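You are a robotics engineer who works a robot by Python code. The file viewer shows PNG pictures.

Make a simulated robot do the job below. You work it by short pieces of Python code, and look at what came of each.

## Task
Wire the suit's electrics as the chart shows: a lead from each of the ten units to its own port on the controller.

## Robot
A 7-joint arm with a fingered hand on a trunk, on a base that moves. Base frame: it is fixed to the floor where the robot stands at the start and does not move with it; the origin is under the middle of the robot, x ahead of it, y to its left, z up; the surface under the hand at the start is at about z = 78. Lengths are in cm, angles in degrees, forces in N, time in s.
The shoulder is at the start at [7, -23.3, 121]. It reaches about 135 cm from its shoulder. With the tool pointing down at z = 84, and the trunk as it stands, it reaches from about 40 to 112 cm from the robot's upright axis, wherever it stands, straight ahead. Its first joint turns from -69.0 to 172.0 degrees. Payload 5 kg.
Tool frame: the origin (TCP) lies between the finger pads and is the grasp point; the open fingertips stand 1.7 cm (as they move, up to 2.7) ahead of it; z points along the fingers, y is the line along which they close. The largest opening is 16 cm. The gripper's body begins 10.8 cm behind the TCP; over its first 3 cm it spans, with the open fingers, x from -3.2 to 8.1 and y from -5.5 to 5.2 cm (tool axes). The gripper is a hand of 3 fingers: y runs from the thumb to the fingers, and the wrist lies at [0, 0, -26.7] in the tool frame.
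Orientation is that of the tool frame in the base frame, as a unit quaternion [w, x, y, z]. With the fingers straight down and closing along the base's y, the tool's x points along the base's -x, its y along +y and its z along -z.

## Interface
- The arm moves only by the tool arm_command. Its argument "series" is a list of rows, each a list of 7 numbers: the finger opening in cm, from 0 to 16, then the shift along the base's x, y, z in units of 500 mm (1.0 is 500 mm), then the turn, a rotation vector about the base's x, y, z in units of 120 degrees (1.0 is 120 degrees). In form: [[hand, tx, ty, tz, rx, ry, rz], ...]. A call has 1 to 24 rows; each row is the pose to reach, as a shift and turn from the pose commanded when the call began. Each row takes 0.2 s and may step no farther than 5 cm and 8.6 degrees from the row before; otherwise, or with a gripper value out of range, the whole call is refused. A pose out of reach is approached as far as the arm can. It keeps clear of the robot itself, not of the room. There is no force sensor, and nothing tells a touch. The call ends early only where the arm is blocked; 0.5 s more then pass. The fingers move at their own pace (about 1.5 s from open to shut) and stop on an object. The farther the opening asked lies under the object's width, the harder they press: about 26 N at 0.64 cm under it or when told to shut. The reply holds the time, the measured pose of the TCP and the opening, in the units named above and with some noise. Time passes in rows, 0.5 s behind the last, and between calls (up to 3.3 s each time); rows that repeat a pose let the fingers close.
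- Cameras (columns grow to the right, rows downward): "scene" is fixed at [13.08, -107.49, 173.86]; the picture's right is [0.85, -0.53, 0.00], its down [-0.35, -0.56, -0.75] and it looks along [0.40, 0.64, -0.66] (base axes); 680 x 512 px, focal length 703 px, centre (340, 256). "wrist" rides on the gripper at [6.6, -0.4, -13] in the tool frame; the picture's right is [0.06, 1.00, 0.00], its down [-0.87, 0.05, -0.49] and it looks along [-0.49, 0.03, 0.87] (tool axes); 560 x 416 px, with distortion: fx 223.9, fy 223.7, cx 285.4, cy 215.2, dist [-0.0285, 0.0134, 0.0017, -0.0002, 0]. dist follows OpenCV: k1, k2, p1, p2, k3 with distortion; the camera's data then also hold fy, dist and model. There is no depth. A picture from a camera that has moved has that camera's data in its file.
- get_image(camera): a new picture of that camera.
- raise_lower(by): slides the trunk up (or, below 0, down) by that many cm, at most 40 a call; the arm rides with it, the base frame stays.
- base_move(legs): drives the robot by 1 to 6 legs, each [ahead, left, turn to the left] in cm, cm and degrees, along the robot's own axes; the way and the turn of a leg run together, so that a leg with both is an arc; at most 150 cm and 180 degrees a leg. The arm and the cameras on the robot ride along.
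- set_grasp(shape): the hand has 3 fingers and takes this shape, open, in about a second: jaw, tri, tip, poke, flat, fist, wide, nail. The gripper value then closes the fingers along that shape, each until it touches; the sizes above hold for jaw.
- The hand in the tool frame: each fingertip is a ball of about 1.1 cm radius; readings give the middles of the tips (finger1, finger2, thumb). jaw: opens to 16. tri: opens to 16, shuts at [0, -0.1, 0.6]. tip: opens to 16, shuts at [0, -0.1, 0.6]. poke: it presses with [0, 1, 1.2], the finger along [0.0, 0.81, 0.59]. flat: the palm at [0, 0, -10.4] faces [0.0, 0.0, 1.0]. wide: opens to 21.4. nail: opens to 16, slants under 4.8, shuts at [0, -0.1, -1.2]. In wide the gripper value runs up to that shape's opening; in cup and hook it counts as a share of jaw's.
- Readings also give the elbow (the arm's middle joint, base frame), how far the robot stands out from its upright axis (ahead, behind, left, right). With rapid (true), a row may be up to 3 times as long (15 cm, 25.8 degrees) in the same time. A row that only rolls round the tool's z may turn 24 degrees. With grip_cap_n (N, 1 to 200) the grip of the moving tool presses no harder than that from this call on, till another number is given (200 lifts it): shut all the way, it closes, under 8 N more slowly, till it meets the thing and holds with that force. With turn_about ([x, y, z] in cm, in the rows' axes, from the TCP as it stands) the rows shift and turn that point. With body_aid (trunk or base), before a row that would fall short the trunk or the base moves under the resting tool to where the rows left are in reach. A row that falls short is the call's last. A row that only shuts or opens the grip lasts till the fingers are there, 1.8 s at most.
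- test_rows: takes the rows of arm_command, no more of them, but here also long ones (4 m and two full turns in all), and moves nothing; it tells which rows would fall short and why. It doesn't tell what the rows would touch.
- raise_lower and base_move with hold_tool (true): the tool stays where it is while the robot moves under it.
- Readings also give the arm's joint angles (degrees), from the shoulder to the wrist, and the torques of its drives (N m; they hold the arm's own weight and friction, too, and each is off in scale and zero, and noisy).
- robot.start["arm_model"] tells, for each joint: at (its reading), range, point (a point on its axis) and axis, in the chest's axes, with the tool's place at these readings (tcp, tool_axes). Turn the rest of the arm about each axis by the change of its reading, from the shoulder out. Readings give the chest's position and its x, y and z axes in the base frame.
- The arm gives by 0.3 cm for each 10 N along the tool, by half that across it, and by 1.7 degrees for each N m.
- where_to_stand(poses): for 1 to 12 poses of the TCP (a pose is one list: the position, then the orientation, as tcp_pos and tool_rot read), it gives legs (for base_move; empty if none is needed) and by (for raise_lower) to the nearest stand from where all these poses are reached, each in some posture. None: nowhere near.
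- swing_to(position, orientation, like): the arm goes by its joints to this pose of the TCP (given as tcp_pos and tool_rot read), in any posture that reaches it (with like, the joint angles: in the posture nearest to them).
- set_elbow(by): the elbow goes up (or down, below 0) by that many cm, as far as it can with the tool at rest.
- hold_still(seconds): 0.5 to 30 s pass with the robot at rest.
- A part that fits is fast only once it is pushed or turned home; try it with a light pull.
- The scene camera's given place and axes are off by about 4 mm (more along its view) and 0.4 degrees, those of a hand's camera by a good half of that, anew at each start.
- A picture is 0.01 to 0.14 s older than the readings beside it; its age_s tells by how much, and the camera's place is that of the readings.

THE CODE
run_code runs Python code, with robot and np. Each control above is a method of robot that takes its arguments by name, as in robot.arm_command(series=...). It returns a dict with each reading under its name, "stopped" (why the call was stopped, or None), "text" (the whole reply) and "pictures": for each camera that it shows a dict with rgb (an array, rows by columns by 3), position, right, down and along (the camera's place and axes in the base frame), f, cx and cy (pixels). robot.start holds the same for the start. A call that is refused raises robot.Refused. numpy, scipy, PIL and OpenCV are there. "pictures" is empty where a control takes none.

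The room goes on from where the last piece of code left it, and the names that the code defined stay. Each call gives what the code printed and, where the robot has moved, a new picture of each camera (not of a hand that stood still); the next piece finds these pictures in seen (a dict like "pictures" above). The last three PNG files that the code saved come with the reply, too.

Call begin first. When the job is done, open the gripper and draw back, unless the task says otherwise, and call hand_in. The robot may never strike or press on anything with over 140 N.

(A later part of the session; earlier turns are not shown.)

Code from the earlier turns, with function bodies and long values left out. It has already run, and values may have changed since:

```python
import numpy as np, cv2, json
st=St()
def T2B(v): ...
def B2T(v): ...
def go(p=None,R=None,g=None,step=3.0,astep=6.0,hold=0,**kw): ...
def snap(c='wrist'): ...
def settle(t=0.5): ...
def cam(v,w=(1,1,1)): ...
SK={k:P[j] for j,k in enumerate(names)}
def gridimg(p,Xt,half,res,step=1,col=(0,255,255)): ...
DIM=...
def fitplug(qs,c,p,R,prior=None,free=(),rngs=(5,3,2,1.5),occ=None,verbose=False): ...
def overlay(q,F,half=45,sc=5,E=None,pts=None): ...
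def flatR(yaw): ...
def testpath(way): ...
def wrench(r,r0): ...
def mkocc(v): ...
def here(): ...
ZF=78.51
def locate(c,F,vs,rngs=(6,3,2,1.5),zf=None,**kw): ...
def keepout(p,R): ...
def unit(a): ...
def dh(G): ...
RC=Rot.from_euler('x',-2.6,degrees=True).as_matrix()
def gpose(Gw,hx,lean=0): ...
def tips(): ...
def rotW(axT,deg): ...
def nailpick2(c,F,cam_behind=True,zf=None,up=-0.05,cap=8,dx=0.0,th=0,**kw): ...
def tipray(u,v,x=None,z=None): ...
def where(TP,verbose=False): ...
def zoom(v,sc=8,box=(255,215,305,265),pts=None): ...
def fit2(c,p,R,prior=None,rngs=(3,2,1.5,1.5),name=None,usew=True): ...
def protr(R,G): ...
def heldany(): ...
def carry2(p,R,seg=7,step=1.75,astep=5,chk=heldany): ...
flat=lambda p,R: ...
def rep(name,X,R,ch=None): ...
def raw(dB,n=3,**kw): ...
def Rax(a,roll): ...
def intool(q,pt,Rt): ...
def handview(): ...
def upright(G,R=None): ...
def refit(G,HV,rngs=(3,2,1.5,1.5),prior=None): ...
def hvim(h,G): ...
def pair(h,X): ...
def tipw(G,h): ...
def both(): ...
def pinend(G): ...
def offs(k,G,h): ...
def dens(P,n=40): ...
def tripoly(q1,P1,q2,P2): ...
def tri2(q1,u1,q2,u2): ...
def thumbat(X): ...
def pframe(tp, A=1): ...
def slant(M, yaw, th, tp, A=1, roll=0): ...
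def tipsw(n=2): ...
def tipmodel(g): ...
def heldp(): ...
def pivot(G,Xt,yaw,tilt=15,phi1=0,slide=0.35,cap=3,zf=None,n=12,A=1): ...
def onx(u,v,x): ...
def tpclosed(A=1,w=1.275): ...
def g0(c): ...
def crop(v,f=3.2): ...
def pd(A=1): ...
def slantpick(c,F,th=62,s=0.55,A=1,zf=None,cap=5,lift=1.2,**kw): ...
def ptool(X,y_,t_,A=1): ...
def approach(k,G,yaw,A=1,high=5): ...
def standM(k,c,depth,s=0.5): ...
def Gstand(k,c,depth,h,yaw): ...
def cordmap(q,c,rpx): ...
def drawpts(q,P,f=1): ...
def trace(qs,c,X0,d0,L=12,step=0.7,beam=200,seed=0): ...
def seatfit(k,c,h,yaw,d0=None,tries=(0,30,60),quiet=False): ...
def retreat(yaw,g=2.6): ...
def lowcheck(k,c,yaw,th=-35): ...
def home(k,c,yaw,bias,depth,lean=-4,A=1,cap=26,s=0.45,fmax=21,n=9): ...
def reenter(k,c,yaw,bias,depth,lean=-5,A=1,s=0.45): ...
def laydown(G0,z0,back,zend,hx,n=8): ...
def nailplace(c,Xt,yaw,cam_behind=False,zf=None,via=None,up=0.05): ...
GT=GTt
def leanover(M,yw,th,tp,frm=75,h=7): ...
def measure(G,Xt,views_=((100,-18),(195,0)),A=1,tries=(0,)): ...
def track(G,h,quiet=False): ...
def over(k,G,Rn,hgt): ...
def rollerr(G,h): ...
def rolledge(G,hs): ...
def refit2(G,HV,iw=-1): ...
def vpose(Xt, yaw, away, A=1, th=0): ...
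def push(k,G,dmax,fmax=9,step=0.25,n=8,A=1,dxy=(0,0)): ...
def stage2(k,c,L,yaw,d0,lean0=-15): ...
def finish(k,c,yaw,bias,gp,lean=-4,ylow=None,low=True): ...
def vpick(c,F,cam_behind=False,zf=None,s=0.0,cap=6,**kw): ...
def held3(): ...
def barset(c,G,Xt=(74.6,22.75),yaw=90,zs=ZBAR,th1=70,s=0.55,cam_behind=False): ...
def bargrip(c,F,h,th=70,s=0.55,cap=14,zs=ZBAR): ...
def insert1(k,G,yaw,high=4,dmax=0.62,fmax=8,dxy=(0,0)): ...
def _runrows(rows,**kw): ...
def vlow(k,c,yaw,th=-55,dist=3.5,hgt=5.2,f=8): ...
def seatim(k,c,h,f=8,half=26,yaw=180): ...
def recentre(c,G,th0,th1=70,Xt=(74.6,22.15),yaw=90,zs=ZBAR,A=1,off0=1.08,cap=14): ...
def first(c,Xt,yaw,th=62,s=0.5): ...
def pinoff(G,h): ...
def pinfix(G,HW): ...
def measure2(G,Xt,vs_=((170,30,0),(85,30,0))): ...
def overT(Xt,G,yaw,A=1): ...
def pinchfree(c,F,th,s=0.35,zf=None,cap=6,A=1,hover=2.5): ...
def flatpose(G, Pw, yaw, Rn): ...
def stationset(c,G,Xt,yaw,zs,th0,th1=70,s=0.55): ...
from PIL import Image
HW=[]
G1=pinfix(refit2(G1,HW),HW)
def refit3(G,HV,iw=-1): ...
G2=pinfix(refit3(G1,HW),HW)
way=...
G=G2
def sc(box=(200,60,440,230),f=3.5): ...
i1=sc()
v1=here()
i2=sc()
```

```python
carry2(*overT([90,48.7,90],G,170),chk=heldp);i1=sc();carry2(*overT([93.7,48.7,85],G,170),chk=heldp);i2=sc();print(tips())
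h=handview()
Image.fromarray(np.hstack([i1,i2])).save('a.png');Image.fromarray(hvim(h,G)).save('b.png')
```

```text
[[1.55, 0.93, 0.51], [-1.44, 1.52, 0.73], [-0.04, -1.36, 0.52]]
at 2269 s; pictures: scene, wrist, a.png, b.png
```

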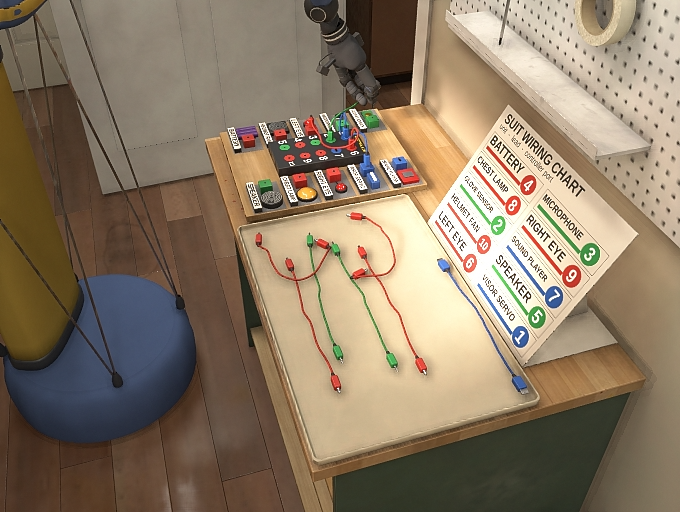

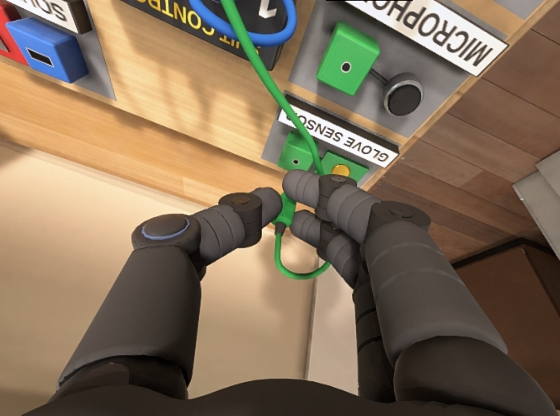

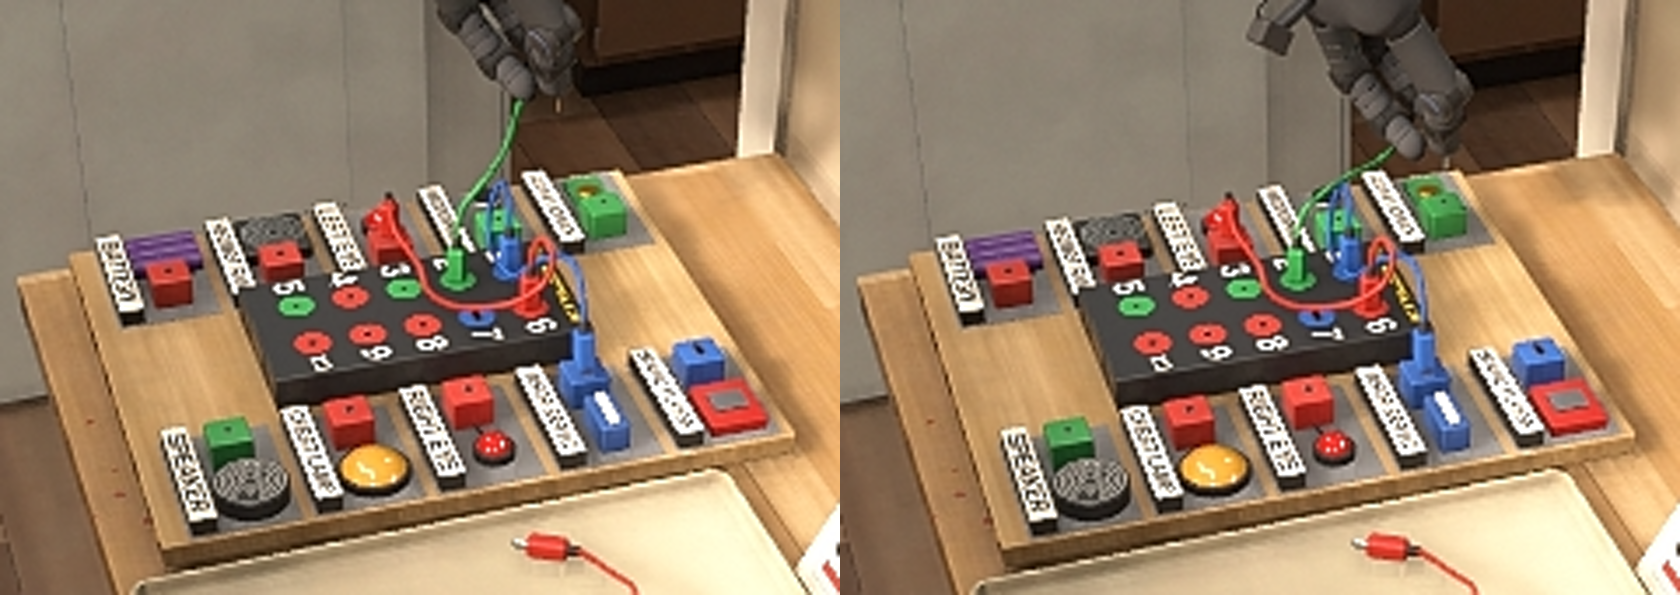

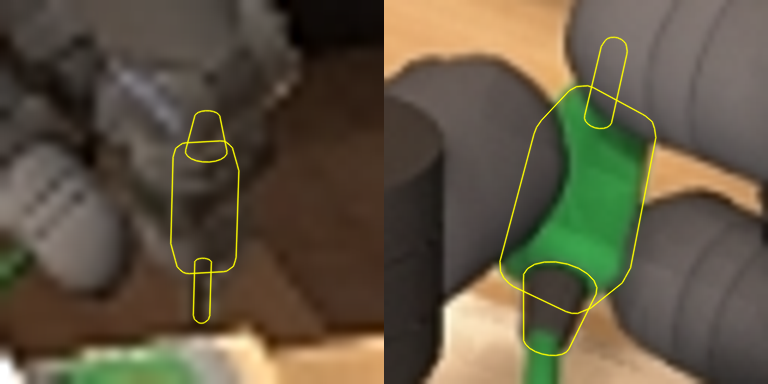

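```python
k='glove';L,im=insert1(k,G,170,high=2.5,dmax=0.8,fmax=7);Image.fromarray(im).save('a.png')
```

```text
off [ 0.01 -0.11  0.72] ax [-0. -0. -1.] [[1.53, 0.79, 0.48], [-1.44, 1.52, 0.73], [-0.04, -1.2, 0.44]]
off [-0.04  0.06  0.46] ax [-0. -0. -1.] [[1.53, 0.79, 0.48], [-1.44, 1.52, 0.73], [-0.04, -1.2, 0.44]]
cmd 0.15 depth 0.15 xy [ 0.02 -0.04] F [ 1.9  1.9 -0.6] pd 3.07
cmd 0.35 depth 0.37 xy [ 0.03 -0.01] F [0.5 1.4 0.6] pd 3.07
cmd 0.55 depth 0.46 xy [ 0.1  -0.02] F [-2.5  0.6  5.8] pd 2.95
cmd 0.75 depth 0.73 xy [ 0.1 -0. ] F [-1.5  0.9  4.2] pd 2.95
cmd 0.92 depth 0.78 xy [ 0.08 -0.  ] F [-0.8  1.1  4.5] pd 2.95
at 2279 s; pictures: scene, wrist, a.png
```

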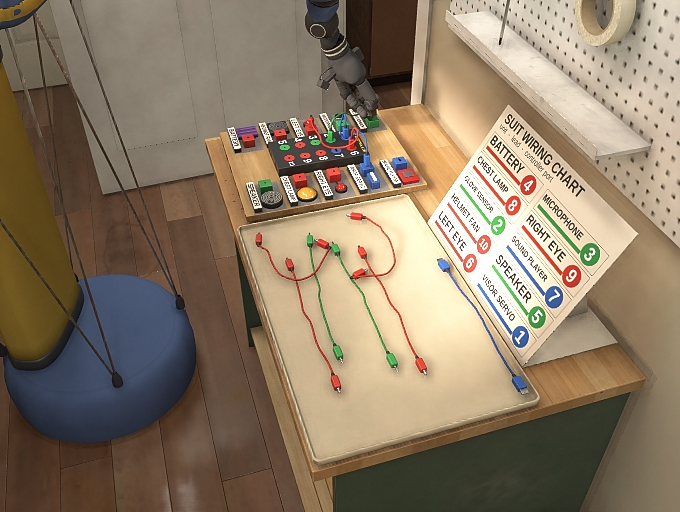

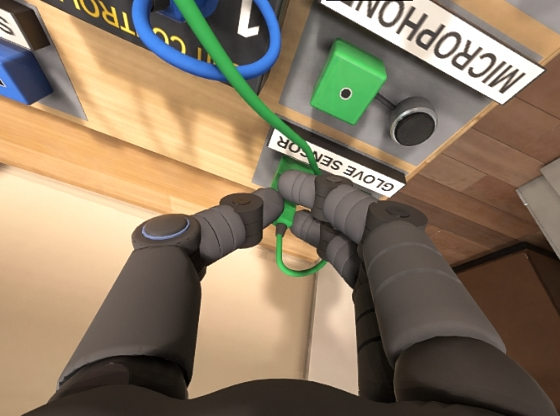

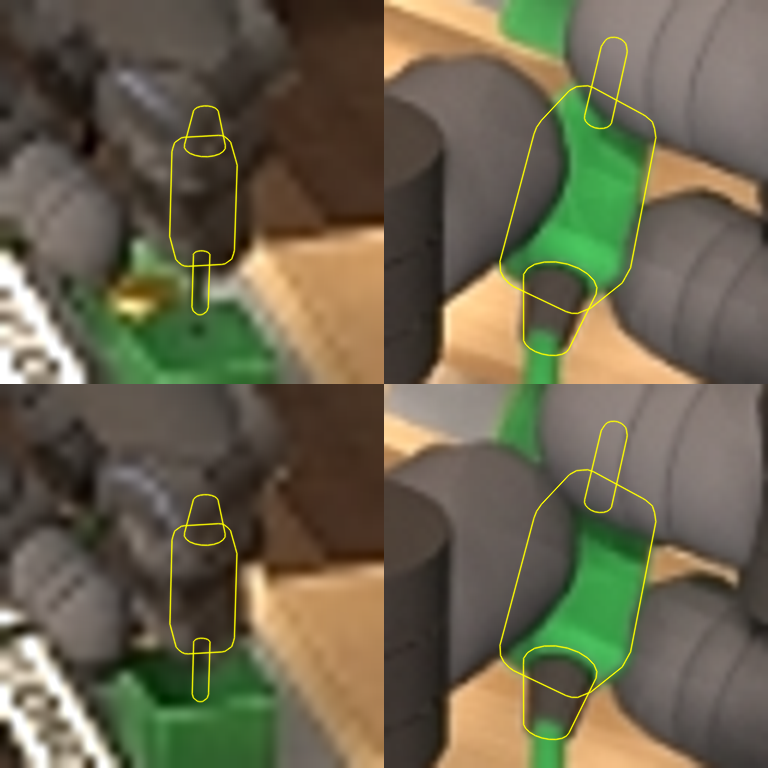

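```python
bias,gp,dy,im=stage2(k,'g',L,170,0.75);print(bias,gp,dy);Image.fromarray(im).save('a.png')
```

```text
gap 0.84 roll 3 n [63] mad 0.14 sc 41
[ 0.066 -0.042  0.   ] 0.8421763345761946 2.515957978022186
at 2282 s; pictures: scene, wrist, a.png
```

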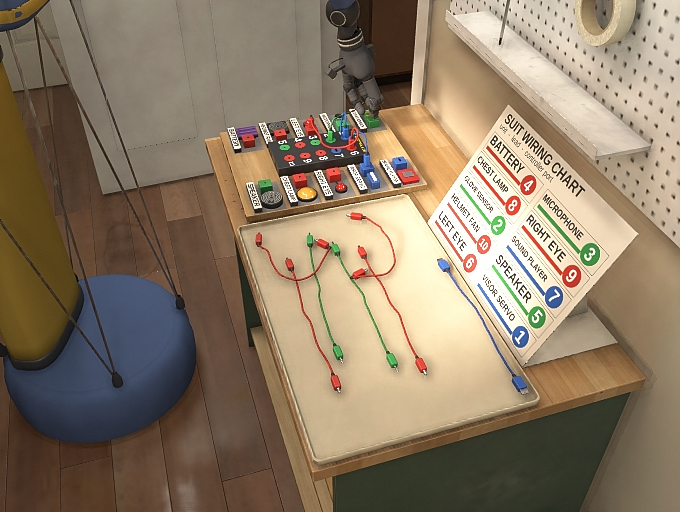

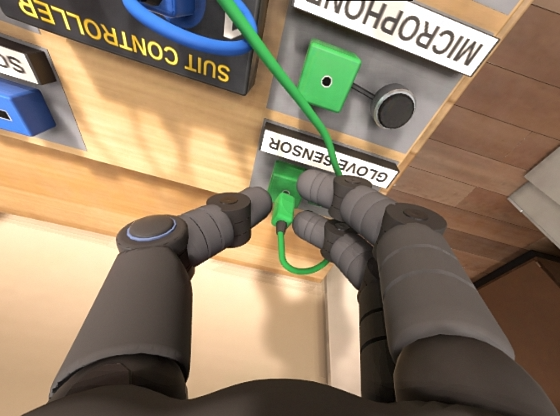

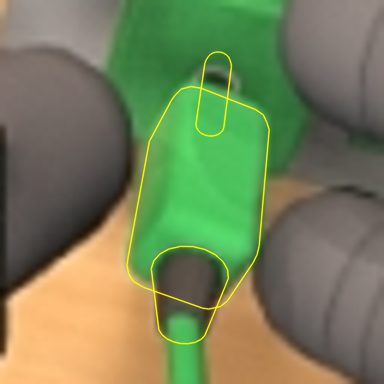

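```python
im=finish(k,'g',170,bias,gp,low=False);Image.fromarray(np.hstack([im,cv2.resize(sc(),(544,384))])).save('a.png')
```

```text
[[1.44, -0.09, 0.28], [-1.56, 1.4, 0.82], [-0.09, -1.14, 0.38]] 2.97
0.3/0.15/2N 0.6/0.28/10N 0.9/0.59/9N 1.2/0.69/14N 1.5/1.11/12N 1.8/1.25/16N 2.1/1.49/19N pd 2.89
gap 0.11 roll -20 n [54] mad 0.09 sc 40
at 2297 s; pictures: scene, wrist, a.png
```

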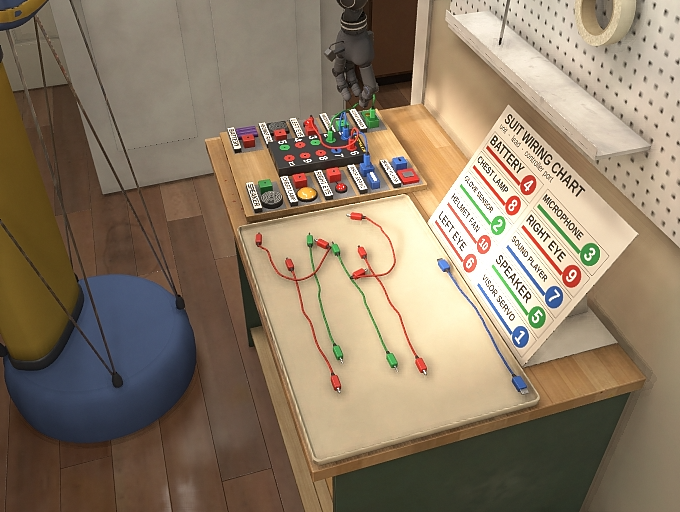

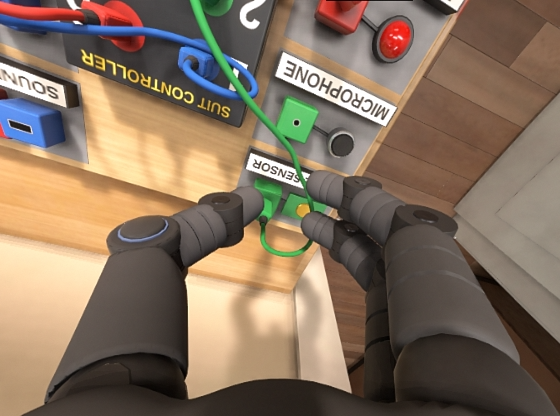

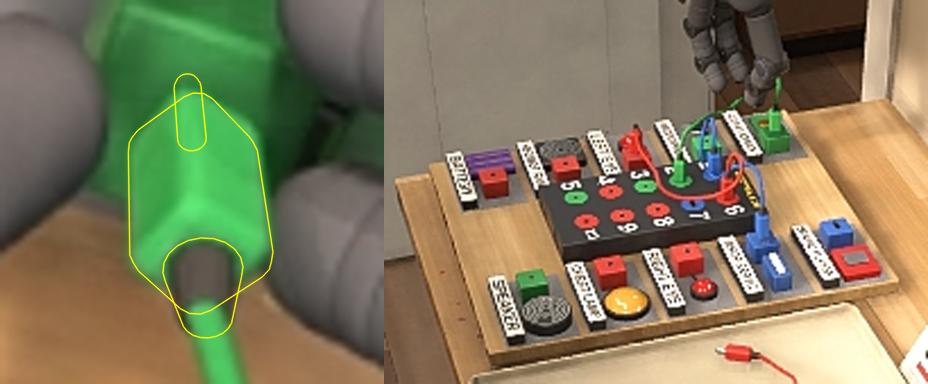

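```python
go(st.p+[0,0,2])
n_=T2B([np.cos(np.radians(180)),np.sin(np.radians(180)),0])
p,R=slant(SK[k]+T2B([-1.5,-2.0,8.0]),200,-45,tipmodel(1));print(testpath([(p,R)]));go(p,R,g=3,hold=1);h=handview()
Image.fromarray(seatim(k,'g',h,yaw=200)).save('a.png')
```

```text
True
gap 0.08 roll -40 n [57] mad 0.08 sc 49
at 2301 s; pictures: scene, wrist, a.png
```

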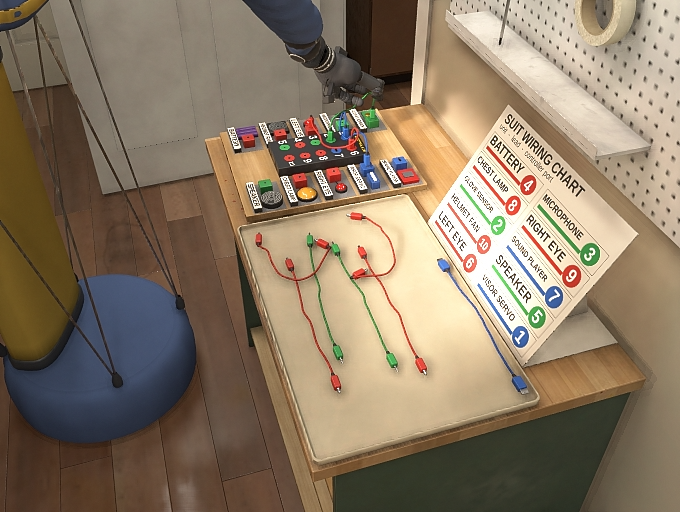

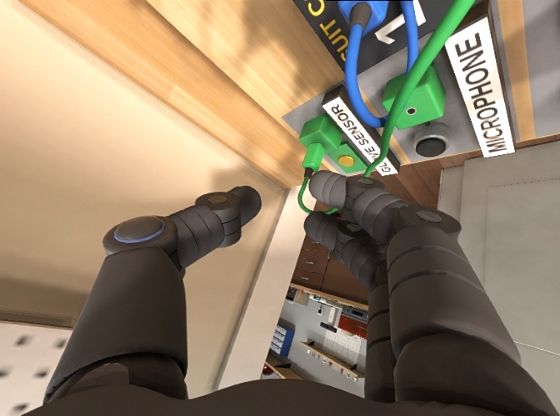

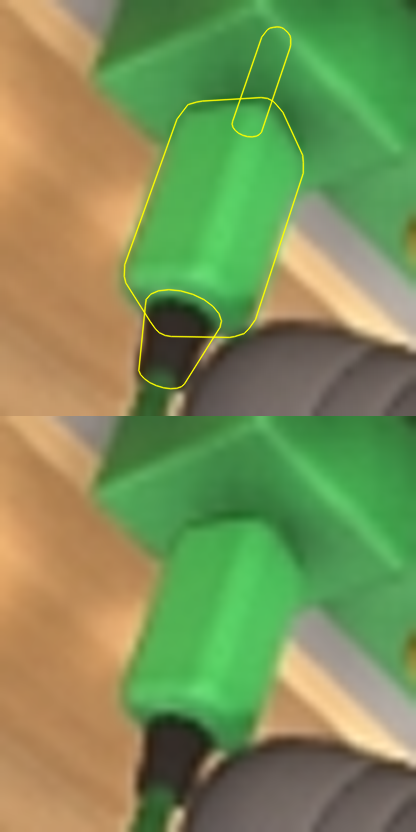

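```python
print(DIM)
go(st.p+T2B([-3,-1,6]));p,R=gpose(T2B([80,25,99]),180);go(p,R);p,R=gpose(T2B([84,-7,87]),180);print(testpath([(p,R)]));go(p+[0,0,6],R);go(p,R,hold=1);v=here();q=cam(v)
Image.fromarray(gridimg(q,[88,-8,79.0],(9,12),0.03,2)).save('a.png')
```

```text
{'r': {'w': 1.275, 'h': 1.275, 'L': 2.555, 'rr': 0.28, 'lp': 1.0, 'rp': 0.25, 'lr': 0.8, 'r0': 0.43, 'r1': 0.26}, 'g': {'w': 1.275, 'h': 1.275, 'L': 2.555, 'rr': 0.28, 'lp': 1.4, 'rp': 0.175, 'lr': 0.8, 'r0': 0.43, 'r1': 0.26}, 'b': {'w': 1.62, 'h': 1.2, 'L': 2.55, 'rr': 0.24, 'lp': 0.9, 'rp': 0.22, 'pw': 0.6, 'lr': 0.8, 'r0': 0.43, 'r1': 0.26}}
True
at 2309 s; pictures: scene, wrist, a.png
```

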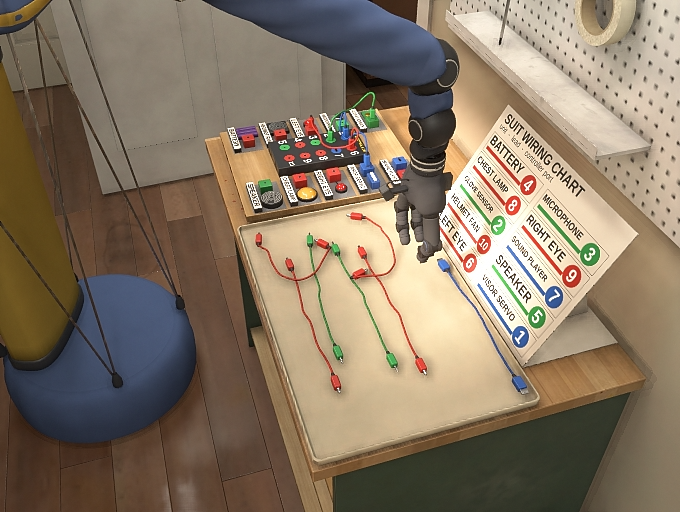

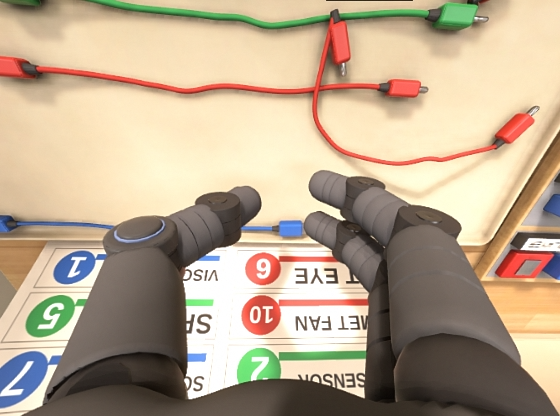

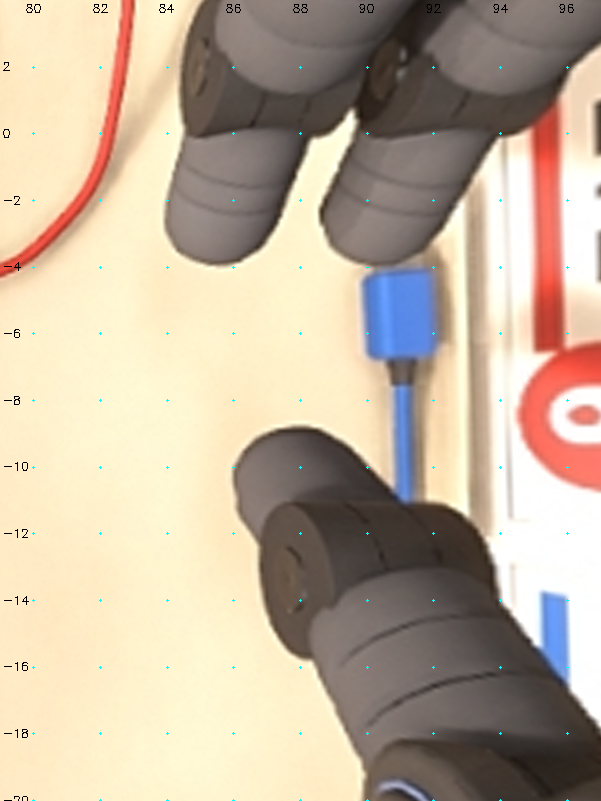

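```python
c='b'
p,R=gpose(T2B([87.5,-5.5,84.5]),180);go(p,R,g=3,hold=1);v=here()
F=locate(c,{'p':T2B([90.95,-5.4,ZF+0.6]),'R':flatR(90)},[v],rngs=(6,4,3,2,1.5));Image.fromarray(overlay(cam(v),F,45,6)).save('a.png')
print(tips());print(B2T(tipsw(1)).round(2), GT, RC)
```

```text
c [90.862 -5.357 79.091] yaw 92.9 pitch -0.4 roll -1.0 n [113] mad 0.11
[[1.45, 2.53, 0.61], [-1.48, 2.51, 0.54], [0.0, -2.66, 0.51]]
[[86.11 -2.94 84.52]
 [89.04 -2.96 84.58]
 [87.57 -8.13 84.39]] [ 0.   -0.09  0.57] [[ 1.    -0.     0.   ]
 [ 0.     0.999  0.045]
 [-0.    -0.045  0.999]]
at 2311 s; pictures: scene, wrist, a.png
```

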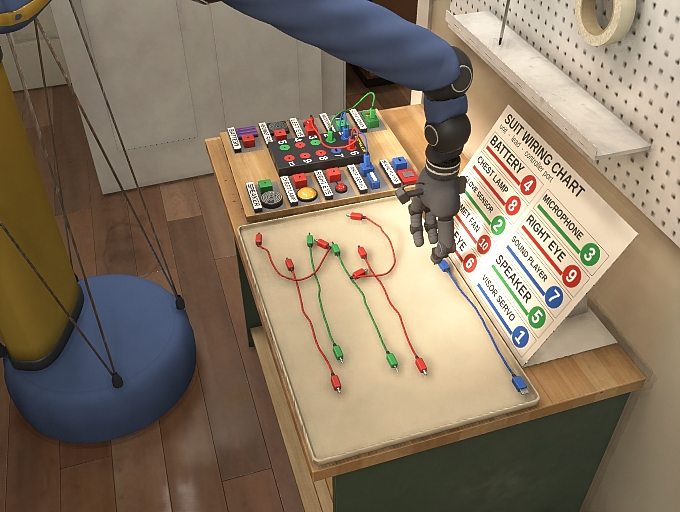

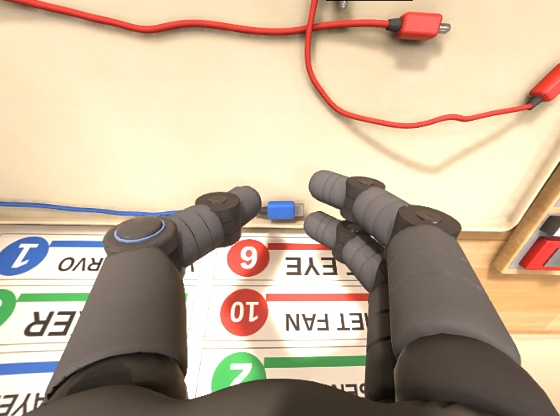

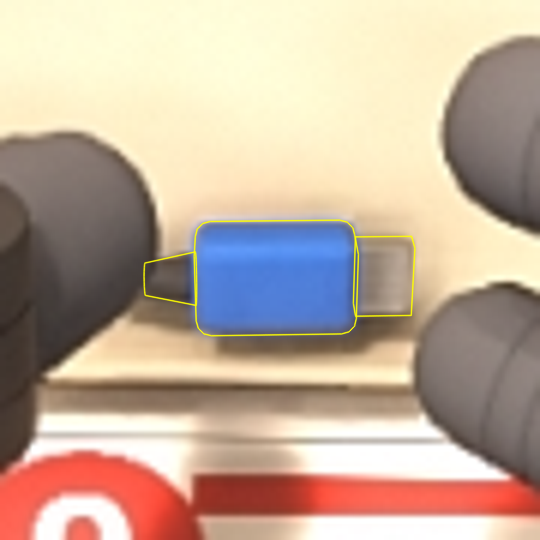

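```python
def tipto(Xt,i=1,**kw):
    t=tipsw(1)[i];return st.p+T2B(Xt)-t
p=tipto([91.05,-5.3,81.6]);go(p,step=1,hold=1);r0=settle();print(B2T(tipsw(1)).round(2))
for i in range(6):
    go(st.p-[0,0,0.6 if i==0 else 0.15],step=0.3,hold=1);t=B2T(tipsw(1));Fz=wrench(st.last,r0);print(t[1].round(2),Fz.round(1))
    if Fz[2]>3.5: break
go(st.p+T2B([-3,0.3,0]),step=0.4,hold=1);v=here();print(wrench(st.last,r0).round(1),B2T(tipsw(1)).round(2))
Image.fromarray(cv2.resize(v['rgb'][130:290,200:400],None,fx=4,fy=4,interpolation=cv2.INTER_CUBIC)).save('a.png')
```

```text
[[ 88.09  -5.28  81.55]
 [ 91.02  -5.3   81.61]
 [ 89.54 -10.47  81.42]]
[90.94 -5.28 81.07] [-0.   0.1  1. ]
[90.99 -5.24 80.87] [-0.3  0.   1.9]
[91.03 -5.24 80.86] [0.4 0.6 4.7]
[ 0.4 -0.4  0.5] [[ 85.12  -4.89  80.58]
 [ 88.01  -4.91  80.51]
 [ 86.57 -10.07  80.45]]
at 2321 s; pictures: scene, wrist, a.png
```

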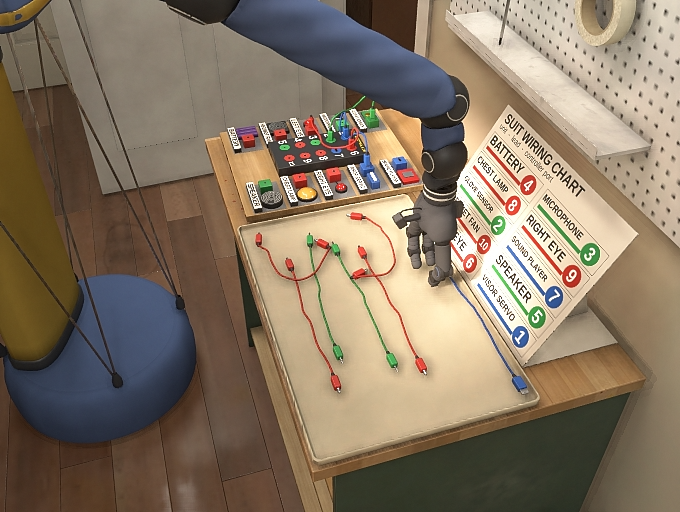

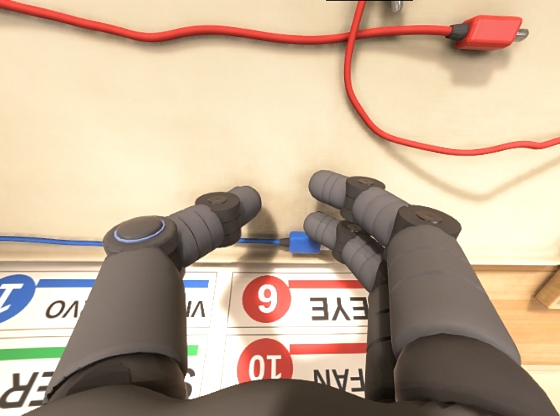

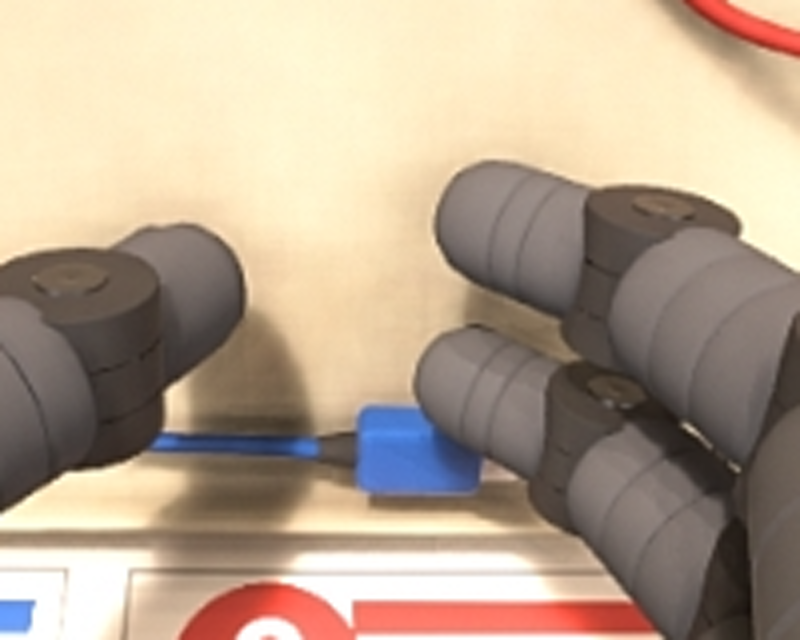

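```python
v0=v;go(st.p+[0,0,4],step=1.5)
p,R=gpose(T2B([89.5,-9.5,85]),100);print(testpath([(p,R)]));go(p,R,g=4,hold=1);v=here();q=cam(v);print(B2T(q['position']))
F=locate(c,F,[v],rngs=(6,4,3,2,1.5))
Image.fromarray(np.hstack([gridimg(q,[91,-4,79.7],(5,6),0.02,1),gridimg(cam(v0),[91,-4,79.7],(5,6),0.02,1)])).save('a.png');print(B2T(cam(v0)['position']))
```

```text
True
[87.627 -3.101 98.551]
c [90.644 -5.446 79.066] yaw 92.6 pitch 0.1 roll -8.3 n [132] mad 0.13
[79.841 -8.27  94.093]
at 2325 s; pictures: scene, wrist, a.png
```

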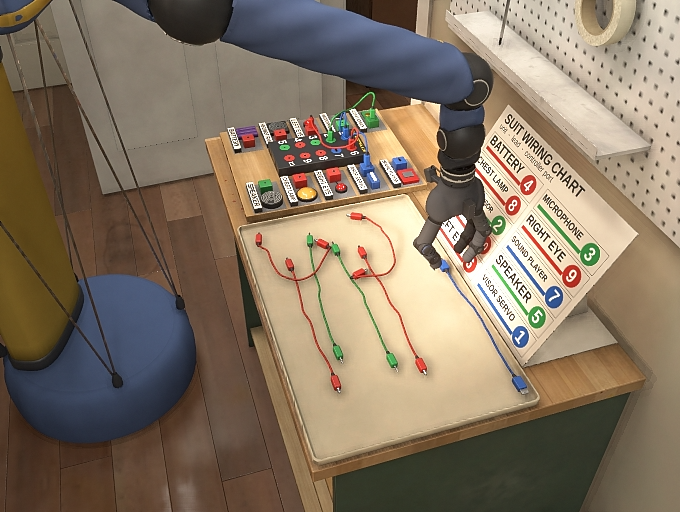

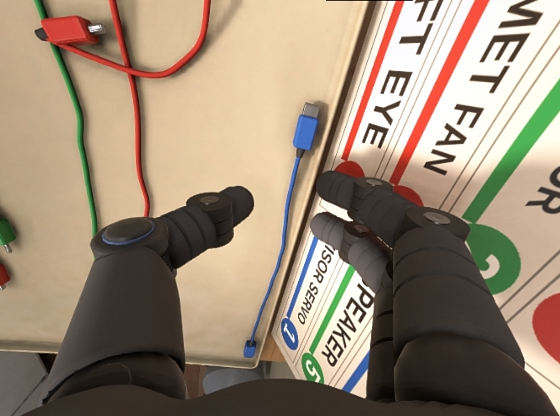

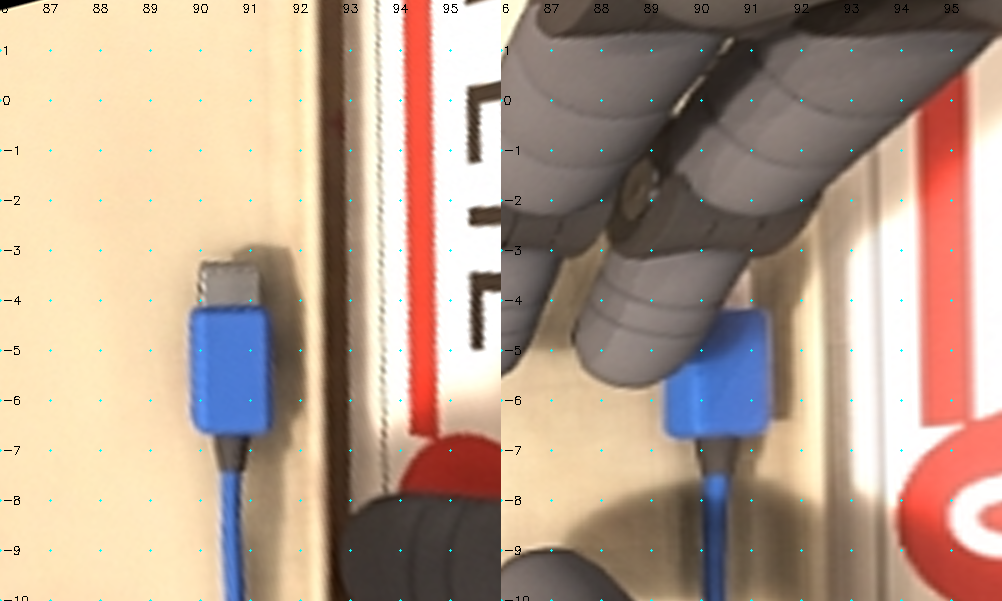

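```python
p,R=gpose(T2B([89.5,-7.5,84]),180);go(p+[0,0,1],R,g=3);go(p,hold=1)
p=tipto([91.68,-5.65,81.5]);go(p,step=1,hold=1);r0=settle();print(B2T(tipsw(1))[1].round(2))
for i in range(6):
    go(st.p-[0,0,0.55 if i==0 else 0.15],step=0.3,hold=1);t=B2T(tipsw(1));Fz=wrench(st.last,r0);print(t[1].round(2),Fz.round(1))
    if Fz[2]>3.5: break
L=[here()]
go(st.p+T2B([-0.8,0,-0.1]),step=0.2,hold=1);L.append(here());print(wrench(st.last,r0).round(1),B2T(tipsw(1))[1].round(2))
Image.fromarray(np.hstack([cv2.resize(v['rgb'][150:290,220:380],None,fx=4,fy=4,interpolation=cv2.INTER_CUBIC) for v in L])).save('a.png')
```

```text
[91.61 -5.54 81.46]
[91.62 -5.64 80.94] [-0.9 -0.3  1.4]
[91.74 -5.68 80.81] [-0.6  0.6  2.1]
[91.71 -5.59 80.74] [-0.7  0.   4.4]
[ 1.1 -1.3  5.7] [91.02 -5.78 80.66]
at 2338 s; pictures: scene, wrist, a.png
```

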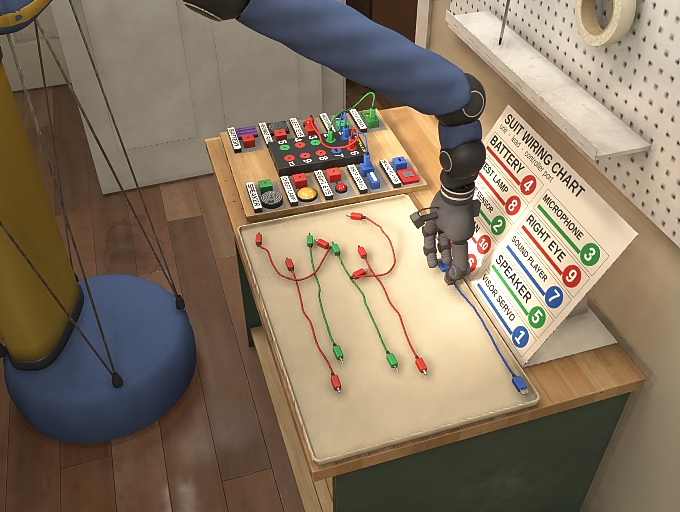

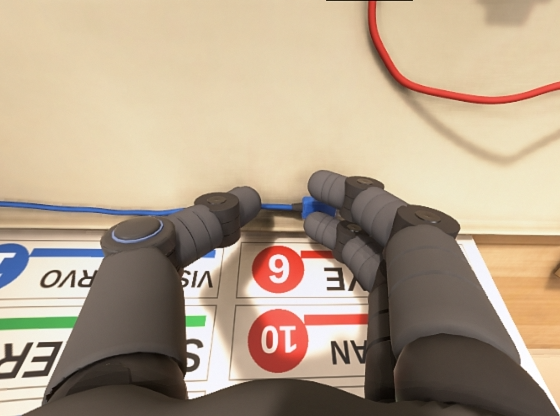

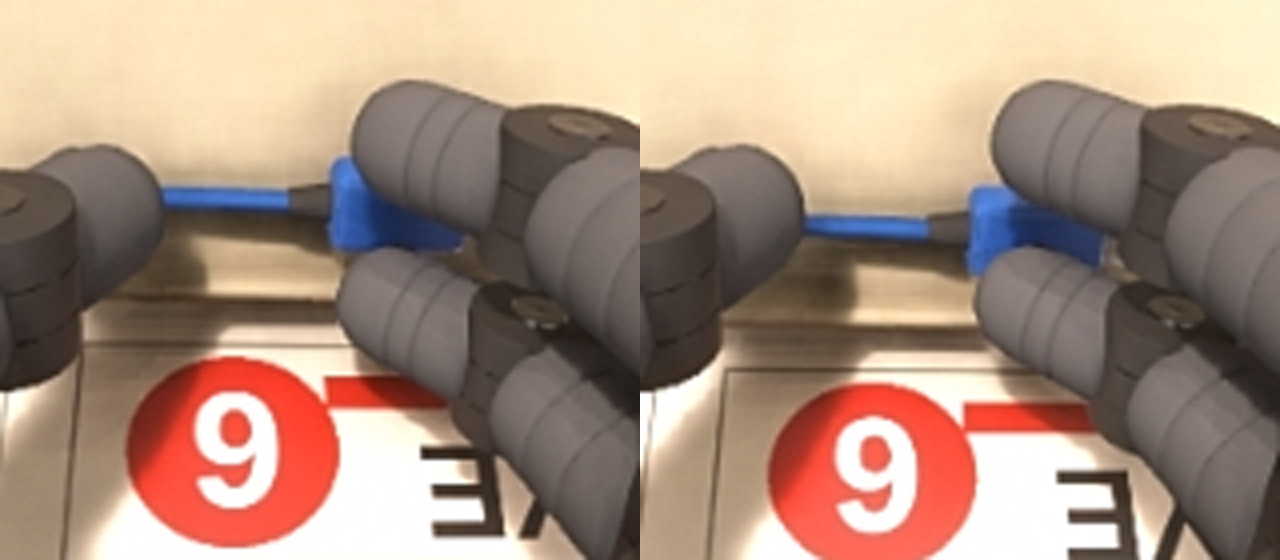

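```python
go(st.p+[0,0,2],step=1);p,R=gpose(T2B([88.6,-5,83]),180);go(p,R,g=4.4,hold=2,grip_cap_n=5);v=here()
F=locate(c,F,[v],rngs=(6,4,3,2,1.5));print(B2T(tipsw(1)).round(2))
a=B2T(F['R'][:,2]);Pc=B2T(F['p']);tipP=Pc+a*(2.55/2+0.9);print(tipP)
Image.fromarray(overlay(cam(v),F,45,6)).save('a.png')
```

```text
c [90.666 -5.4   79.085] yaw 91.1 pitch 0.0 roll -2.9 n [137] mad 0.13
[[87.12 -1.66 82.97]
 [90.13 -1.59 83.1 ]
 [88.67 -8.27 82.9 ]]
[90.626 -3.225 79.087]
at 2341 s; pictures: scene, wrist, a.png
```

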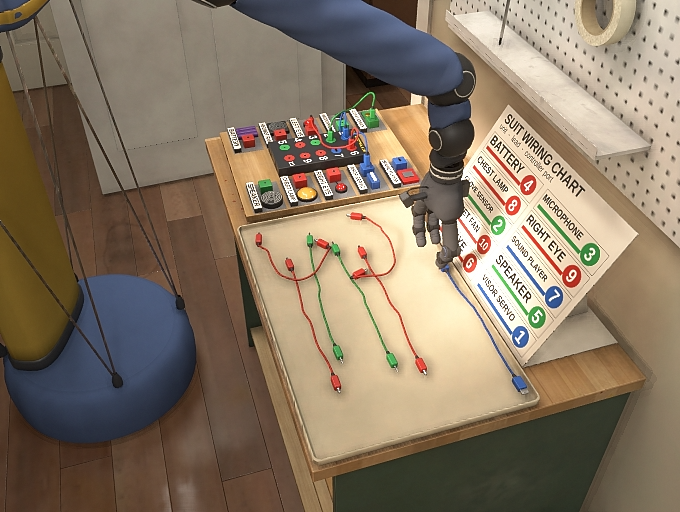

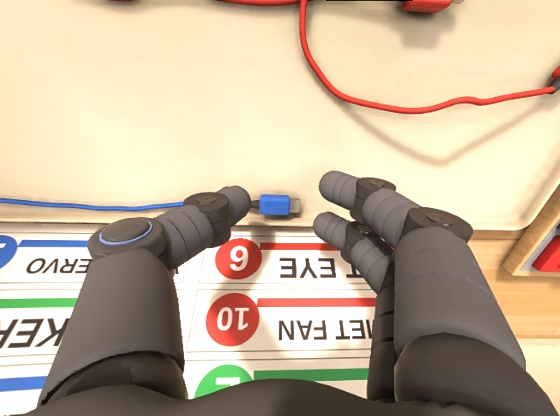

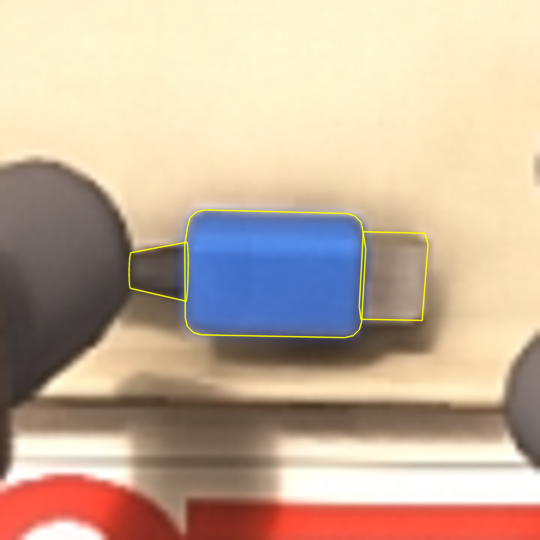

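```python
p=tipto([90.78,-1.5,80.6]);go(p,step=1,hold=1);r0=settle();t=B2T(tipsw(1));print(t.round(2))
go(st.p+T2B([90.78,-1.5,79.78]-t[1]),step=0.3,hold=1);t=B2T(tipsw(1));print(t.round(2),wrench(st.last,r0).round(1))
L=[here()];go(g=2.2,hold=6);L.append(here());print(tips(),st.last['grip_width'])
go(st.p+T2B([-0.4,0,0.35]),step=0.2);go(st.p+T2B([-1.5,0.2,0]),step=0.4);L.append(here());print(tips())
Image.fromarray(np.hstack([cv2.resize(v['rgb'][150:290,220:360],None,fx=3.5,fy=3.5,interpolation=cv2.INTER_CUBIC) for v in L])).save('a.png')
```

```text
[[87.78 -1.59 80.49]
 [90.79 -1.52 80.62]
 [89.33 -8.2  80.42]]
[[87.7  -1.61 79.69]
 [90.71 -1.55 79.82]
 [89.25 -8.17 79.66]] [-1.4 -0.5  6.1]
[[1.46, 1.96, 0.5], [-1.5, 2.34, 0.57], [0.02, -2.36, 0.44]] 2.57
[[1.57, 2.17, 0.63], [-1.55, 2.23, 0.6], [-0.03, -2.23, 0.47]]
at 2351 s; pictures: scene, wrist, a.png
```

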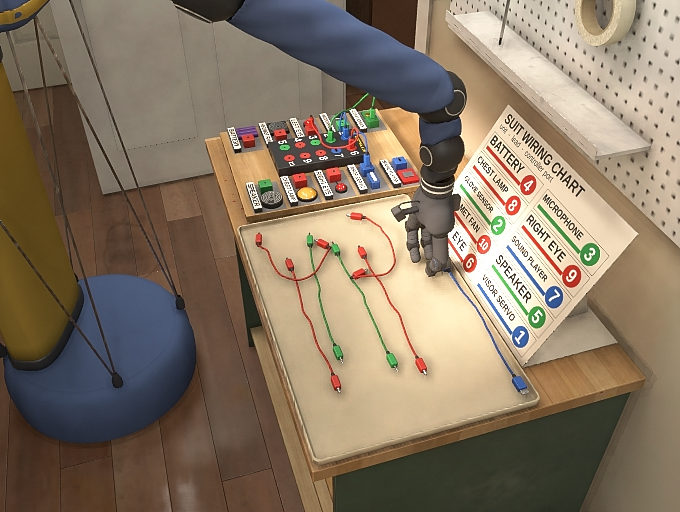

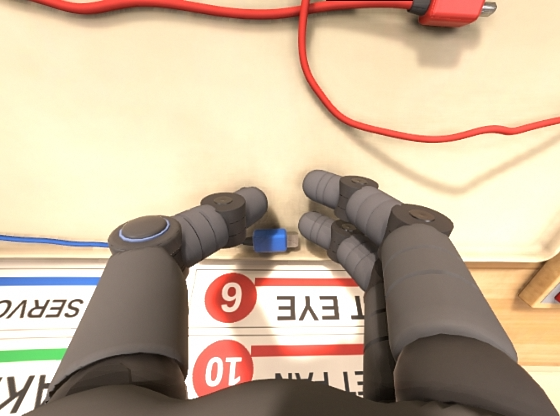

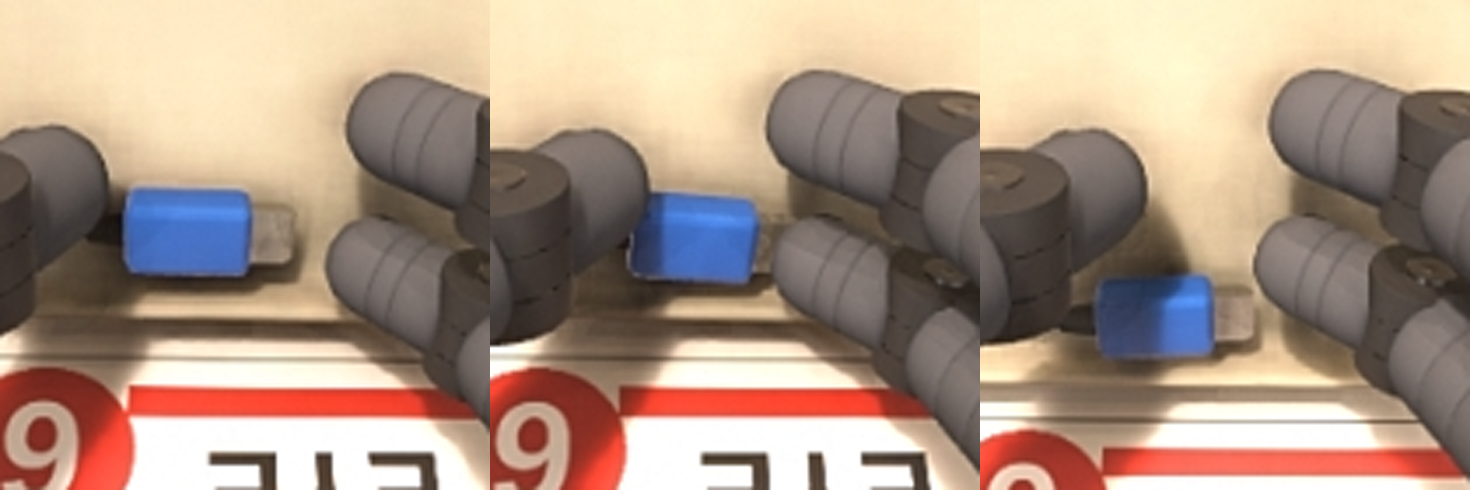

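```python
go(st.p+[0,0,4],g=6,step=1.5)
p,R=gpose(T2B([88.5,-22,87]),110);print(testpath([(p,R)]));go(p,R,g=7,hold=1);v=here();q=cam(v);print(B2T(q['position']))
im=gridimg(q,[90,-21,78.9],(5,20),0.035,2);Image.fromarray(np.rot90(im)).save('a.png')
```

```text
True
[ 85.515 -16.03  100.666]
at 2356 s; pictures: scene, wrist, a.png
```

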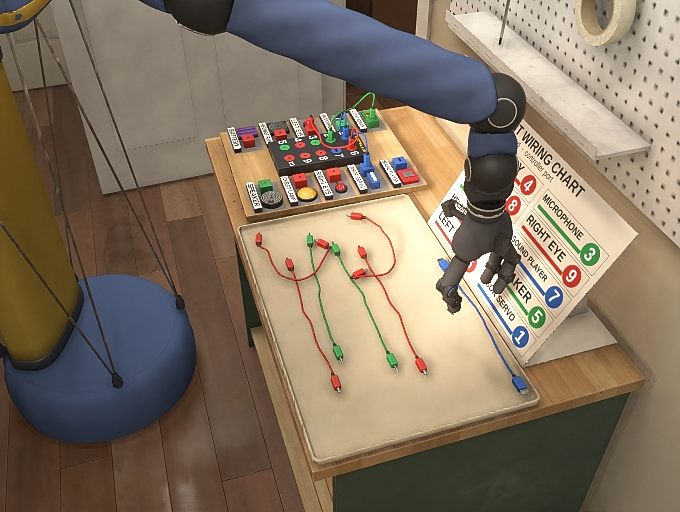

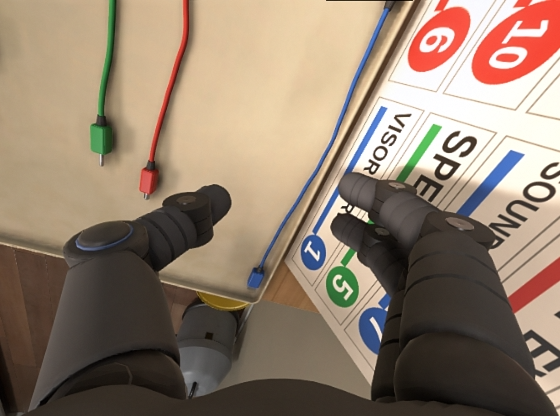

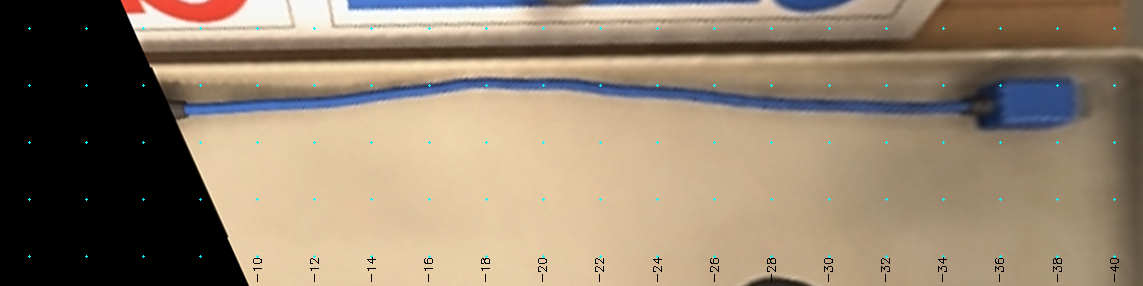

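```python
p,R=gpose(T2B([88.8,-5,84]),180);R=rotW([1,0,0],-18)@R;print(B2T(R[:,2]))
p=T2B([88.8,-4,84])-R@GT;print(testpath([(p+[0,0,2],R),(p,R)]));go(p+[0,0,2],R,g=4.4);go(p,hold=1);v=here()
F=locate(c,{'p':T2B([91.0,-5.4,ZF+0.6]),'R':flatR(90)},[v],rngs=(6,4,3,2,1.5));print(B2T(tipsw(1)).round(2))
Image.fromarray(overlay(cam(v),F,45,6)).save('a.png')
```

```text
[ 0.    -0.266 -0.964]
True
c [91.033 -5.49  79.087] yaw 95.0 pitch -0.0 roll -2.1 n [114] mad 0.09
[[87.36 -0.82 83.12]
 [90.27 -0.76 83.16]
 [88.82 -7.14 85.06]]
at 2361 s; pictures: scene, wrist, a.png
```

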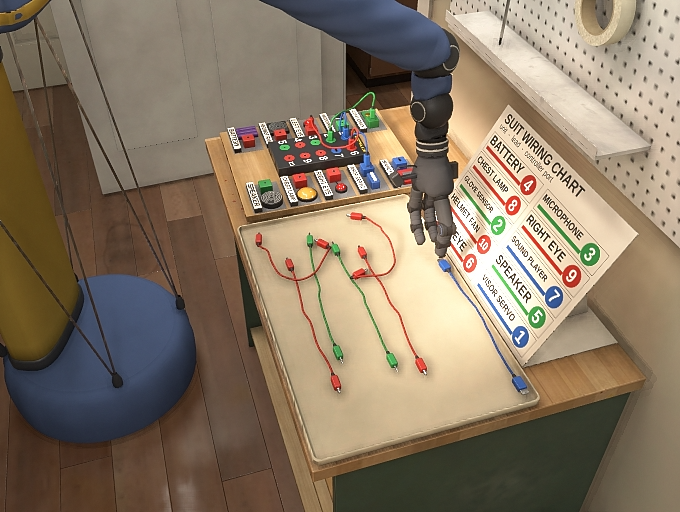

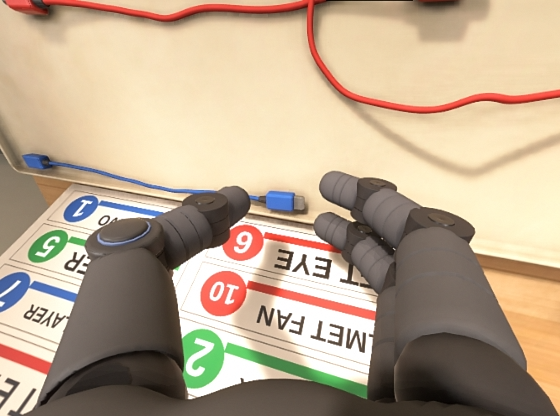

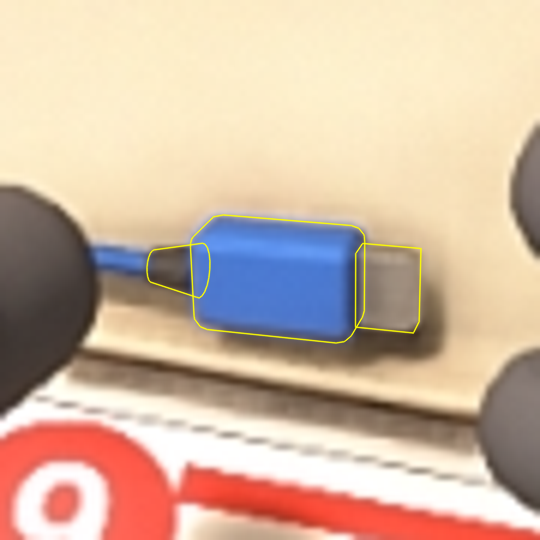

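```python
p=tipto([90.7,-1.8,80.6]);go(p,step=1,hold=1);r0=settle();t=B2T(tipsw(1))
go(st.p+T2B([90.7,-1.8,79.72]-t[1]),step=0.3,hold=1);t=B2T(tipsw(1));print(t.round(2),wrench(st.last,r0).round(1))
L=[]
for i in range(3):
    go(st.p+T2B([-0.25,-1.0,0]),step=0.25,hold=1);L.append(here());print(wrench(st.last,r0).round(1))
Image.fromarray(np.hstack([cv2.resize(v['rgb'][150:290,220:360],None,fx=3.5,fy=3.5,interpolation=cv2.INTER_CUBIC) for v in L])).save('a.png')
```

```text
[[87.78 -1.93 79.74]
 [90.69 -1.88 79.77]
 [89.24 -8.25 81.68]] [-1.1  1.   0.4]
[0.1 1.8 0.9]
[-0.3  1.3  0.4]
[-0.8  1.1 -0.2]
at 2371 s; pictures: scene, wrist, a.png
```

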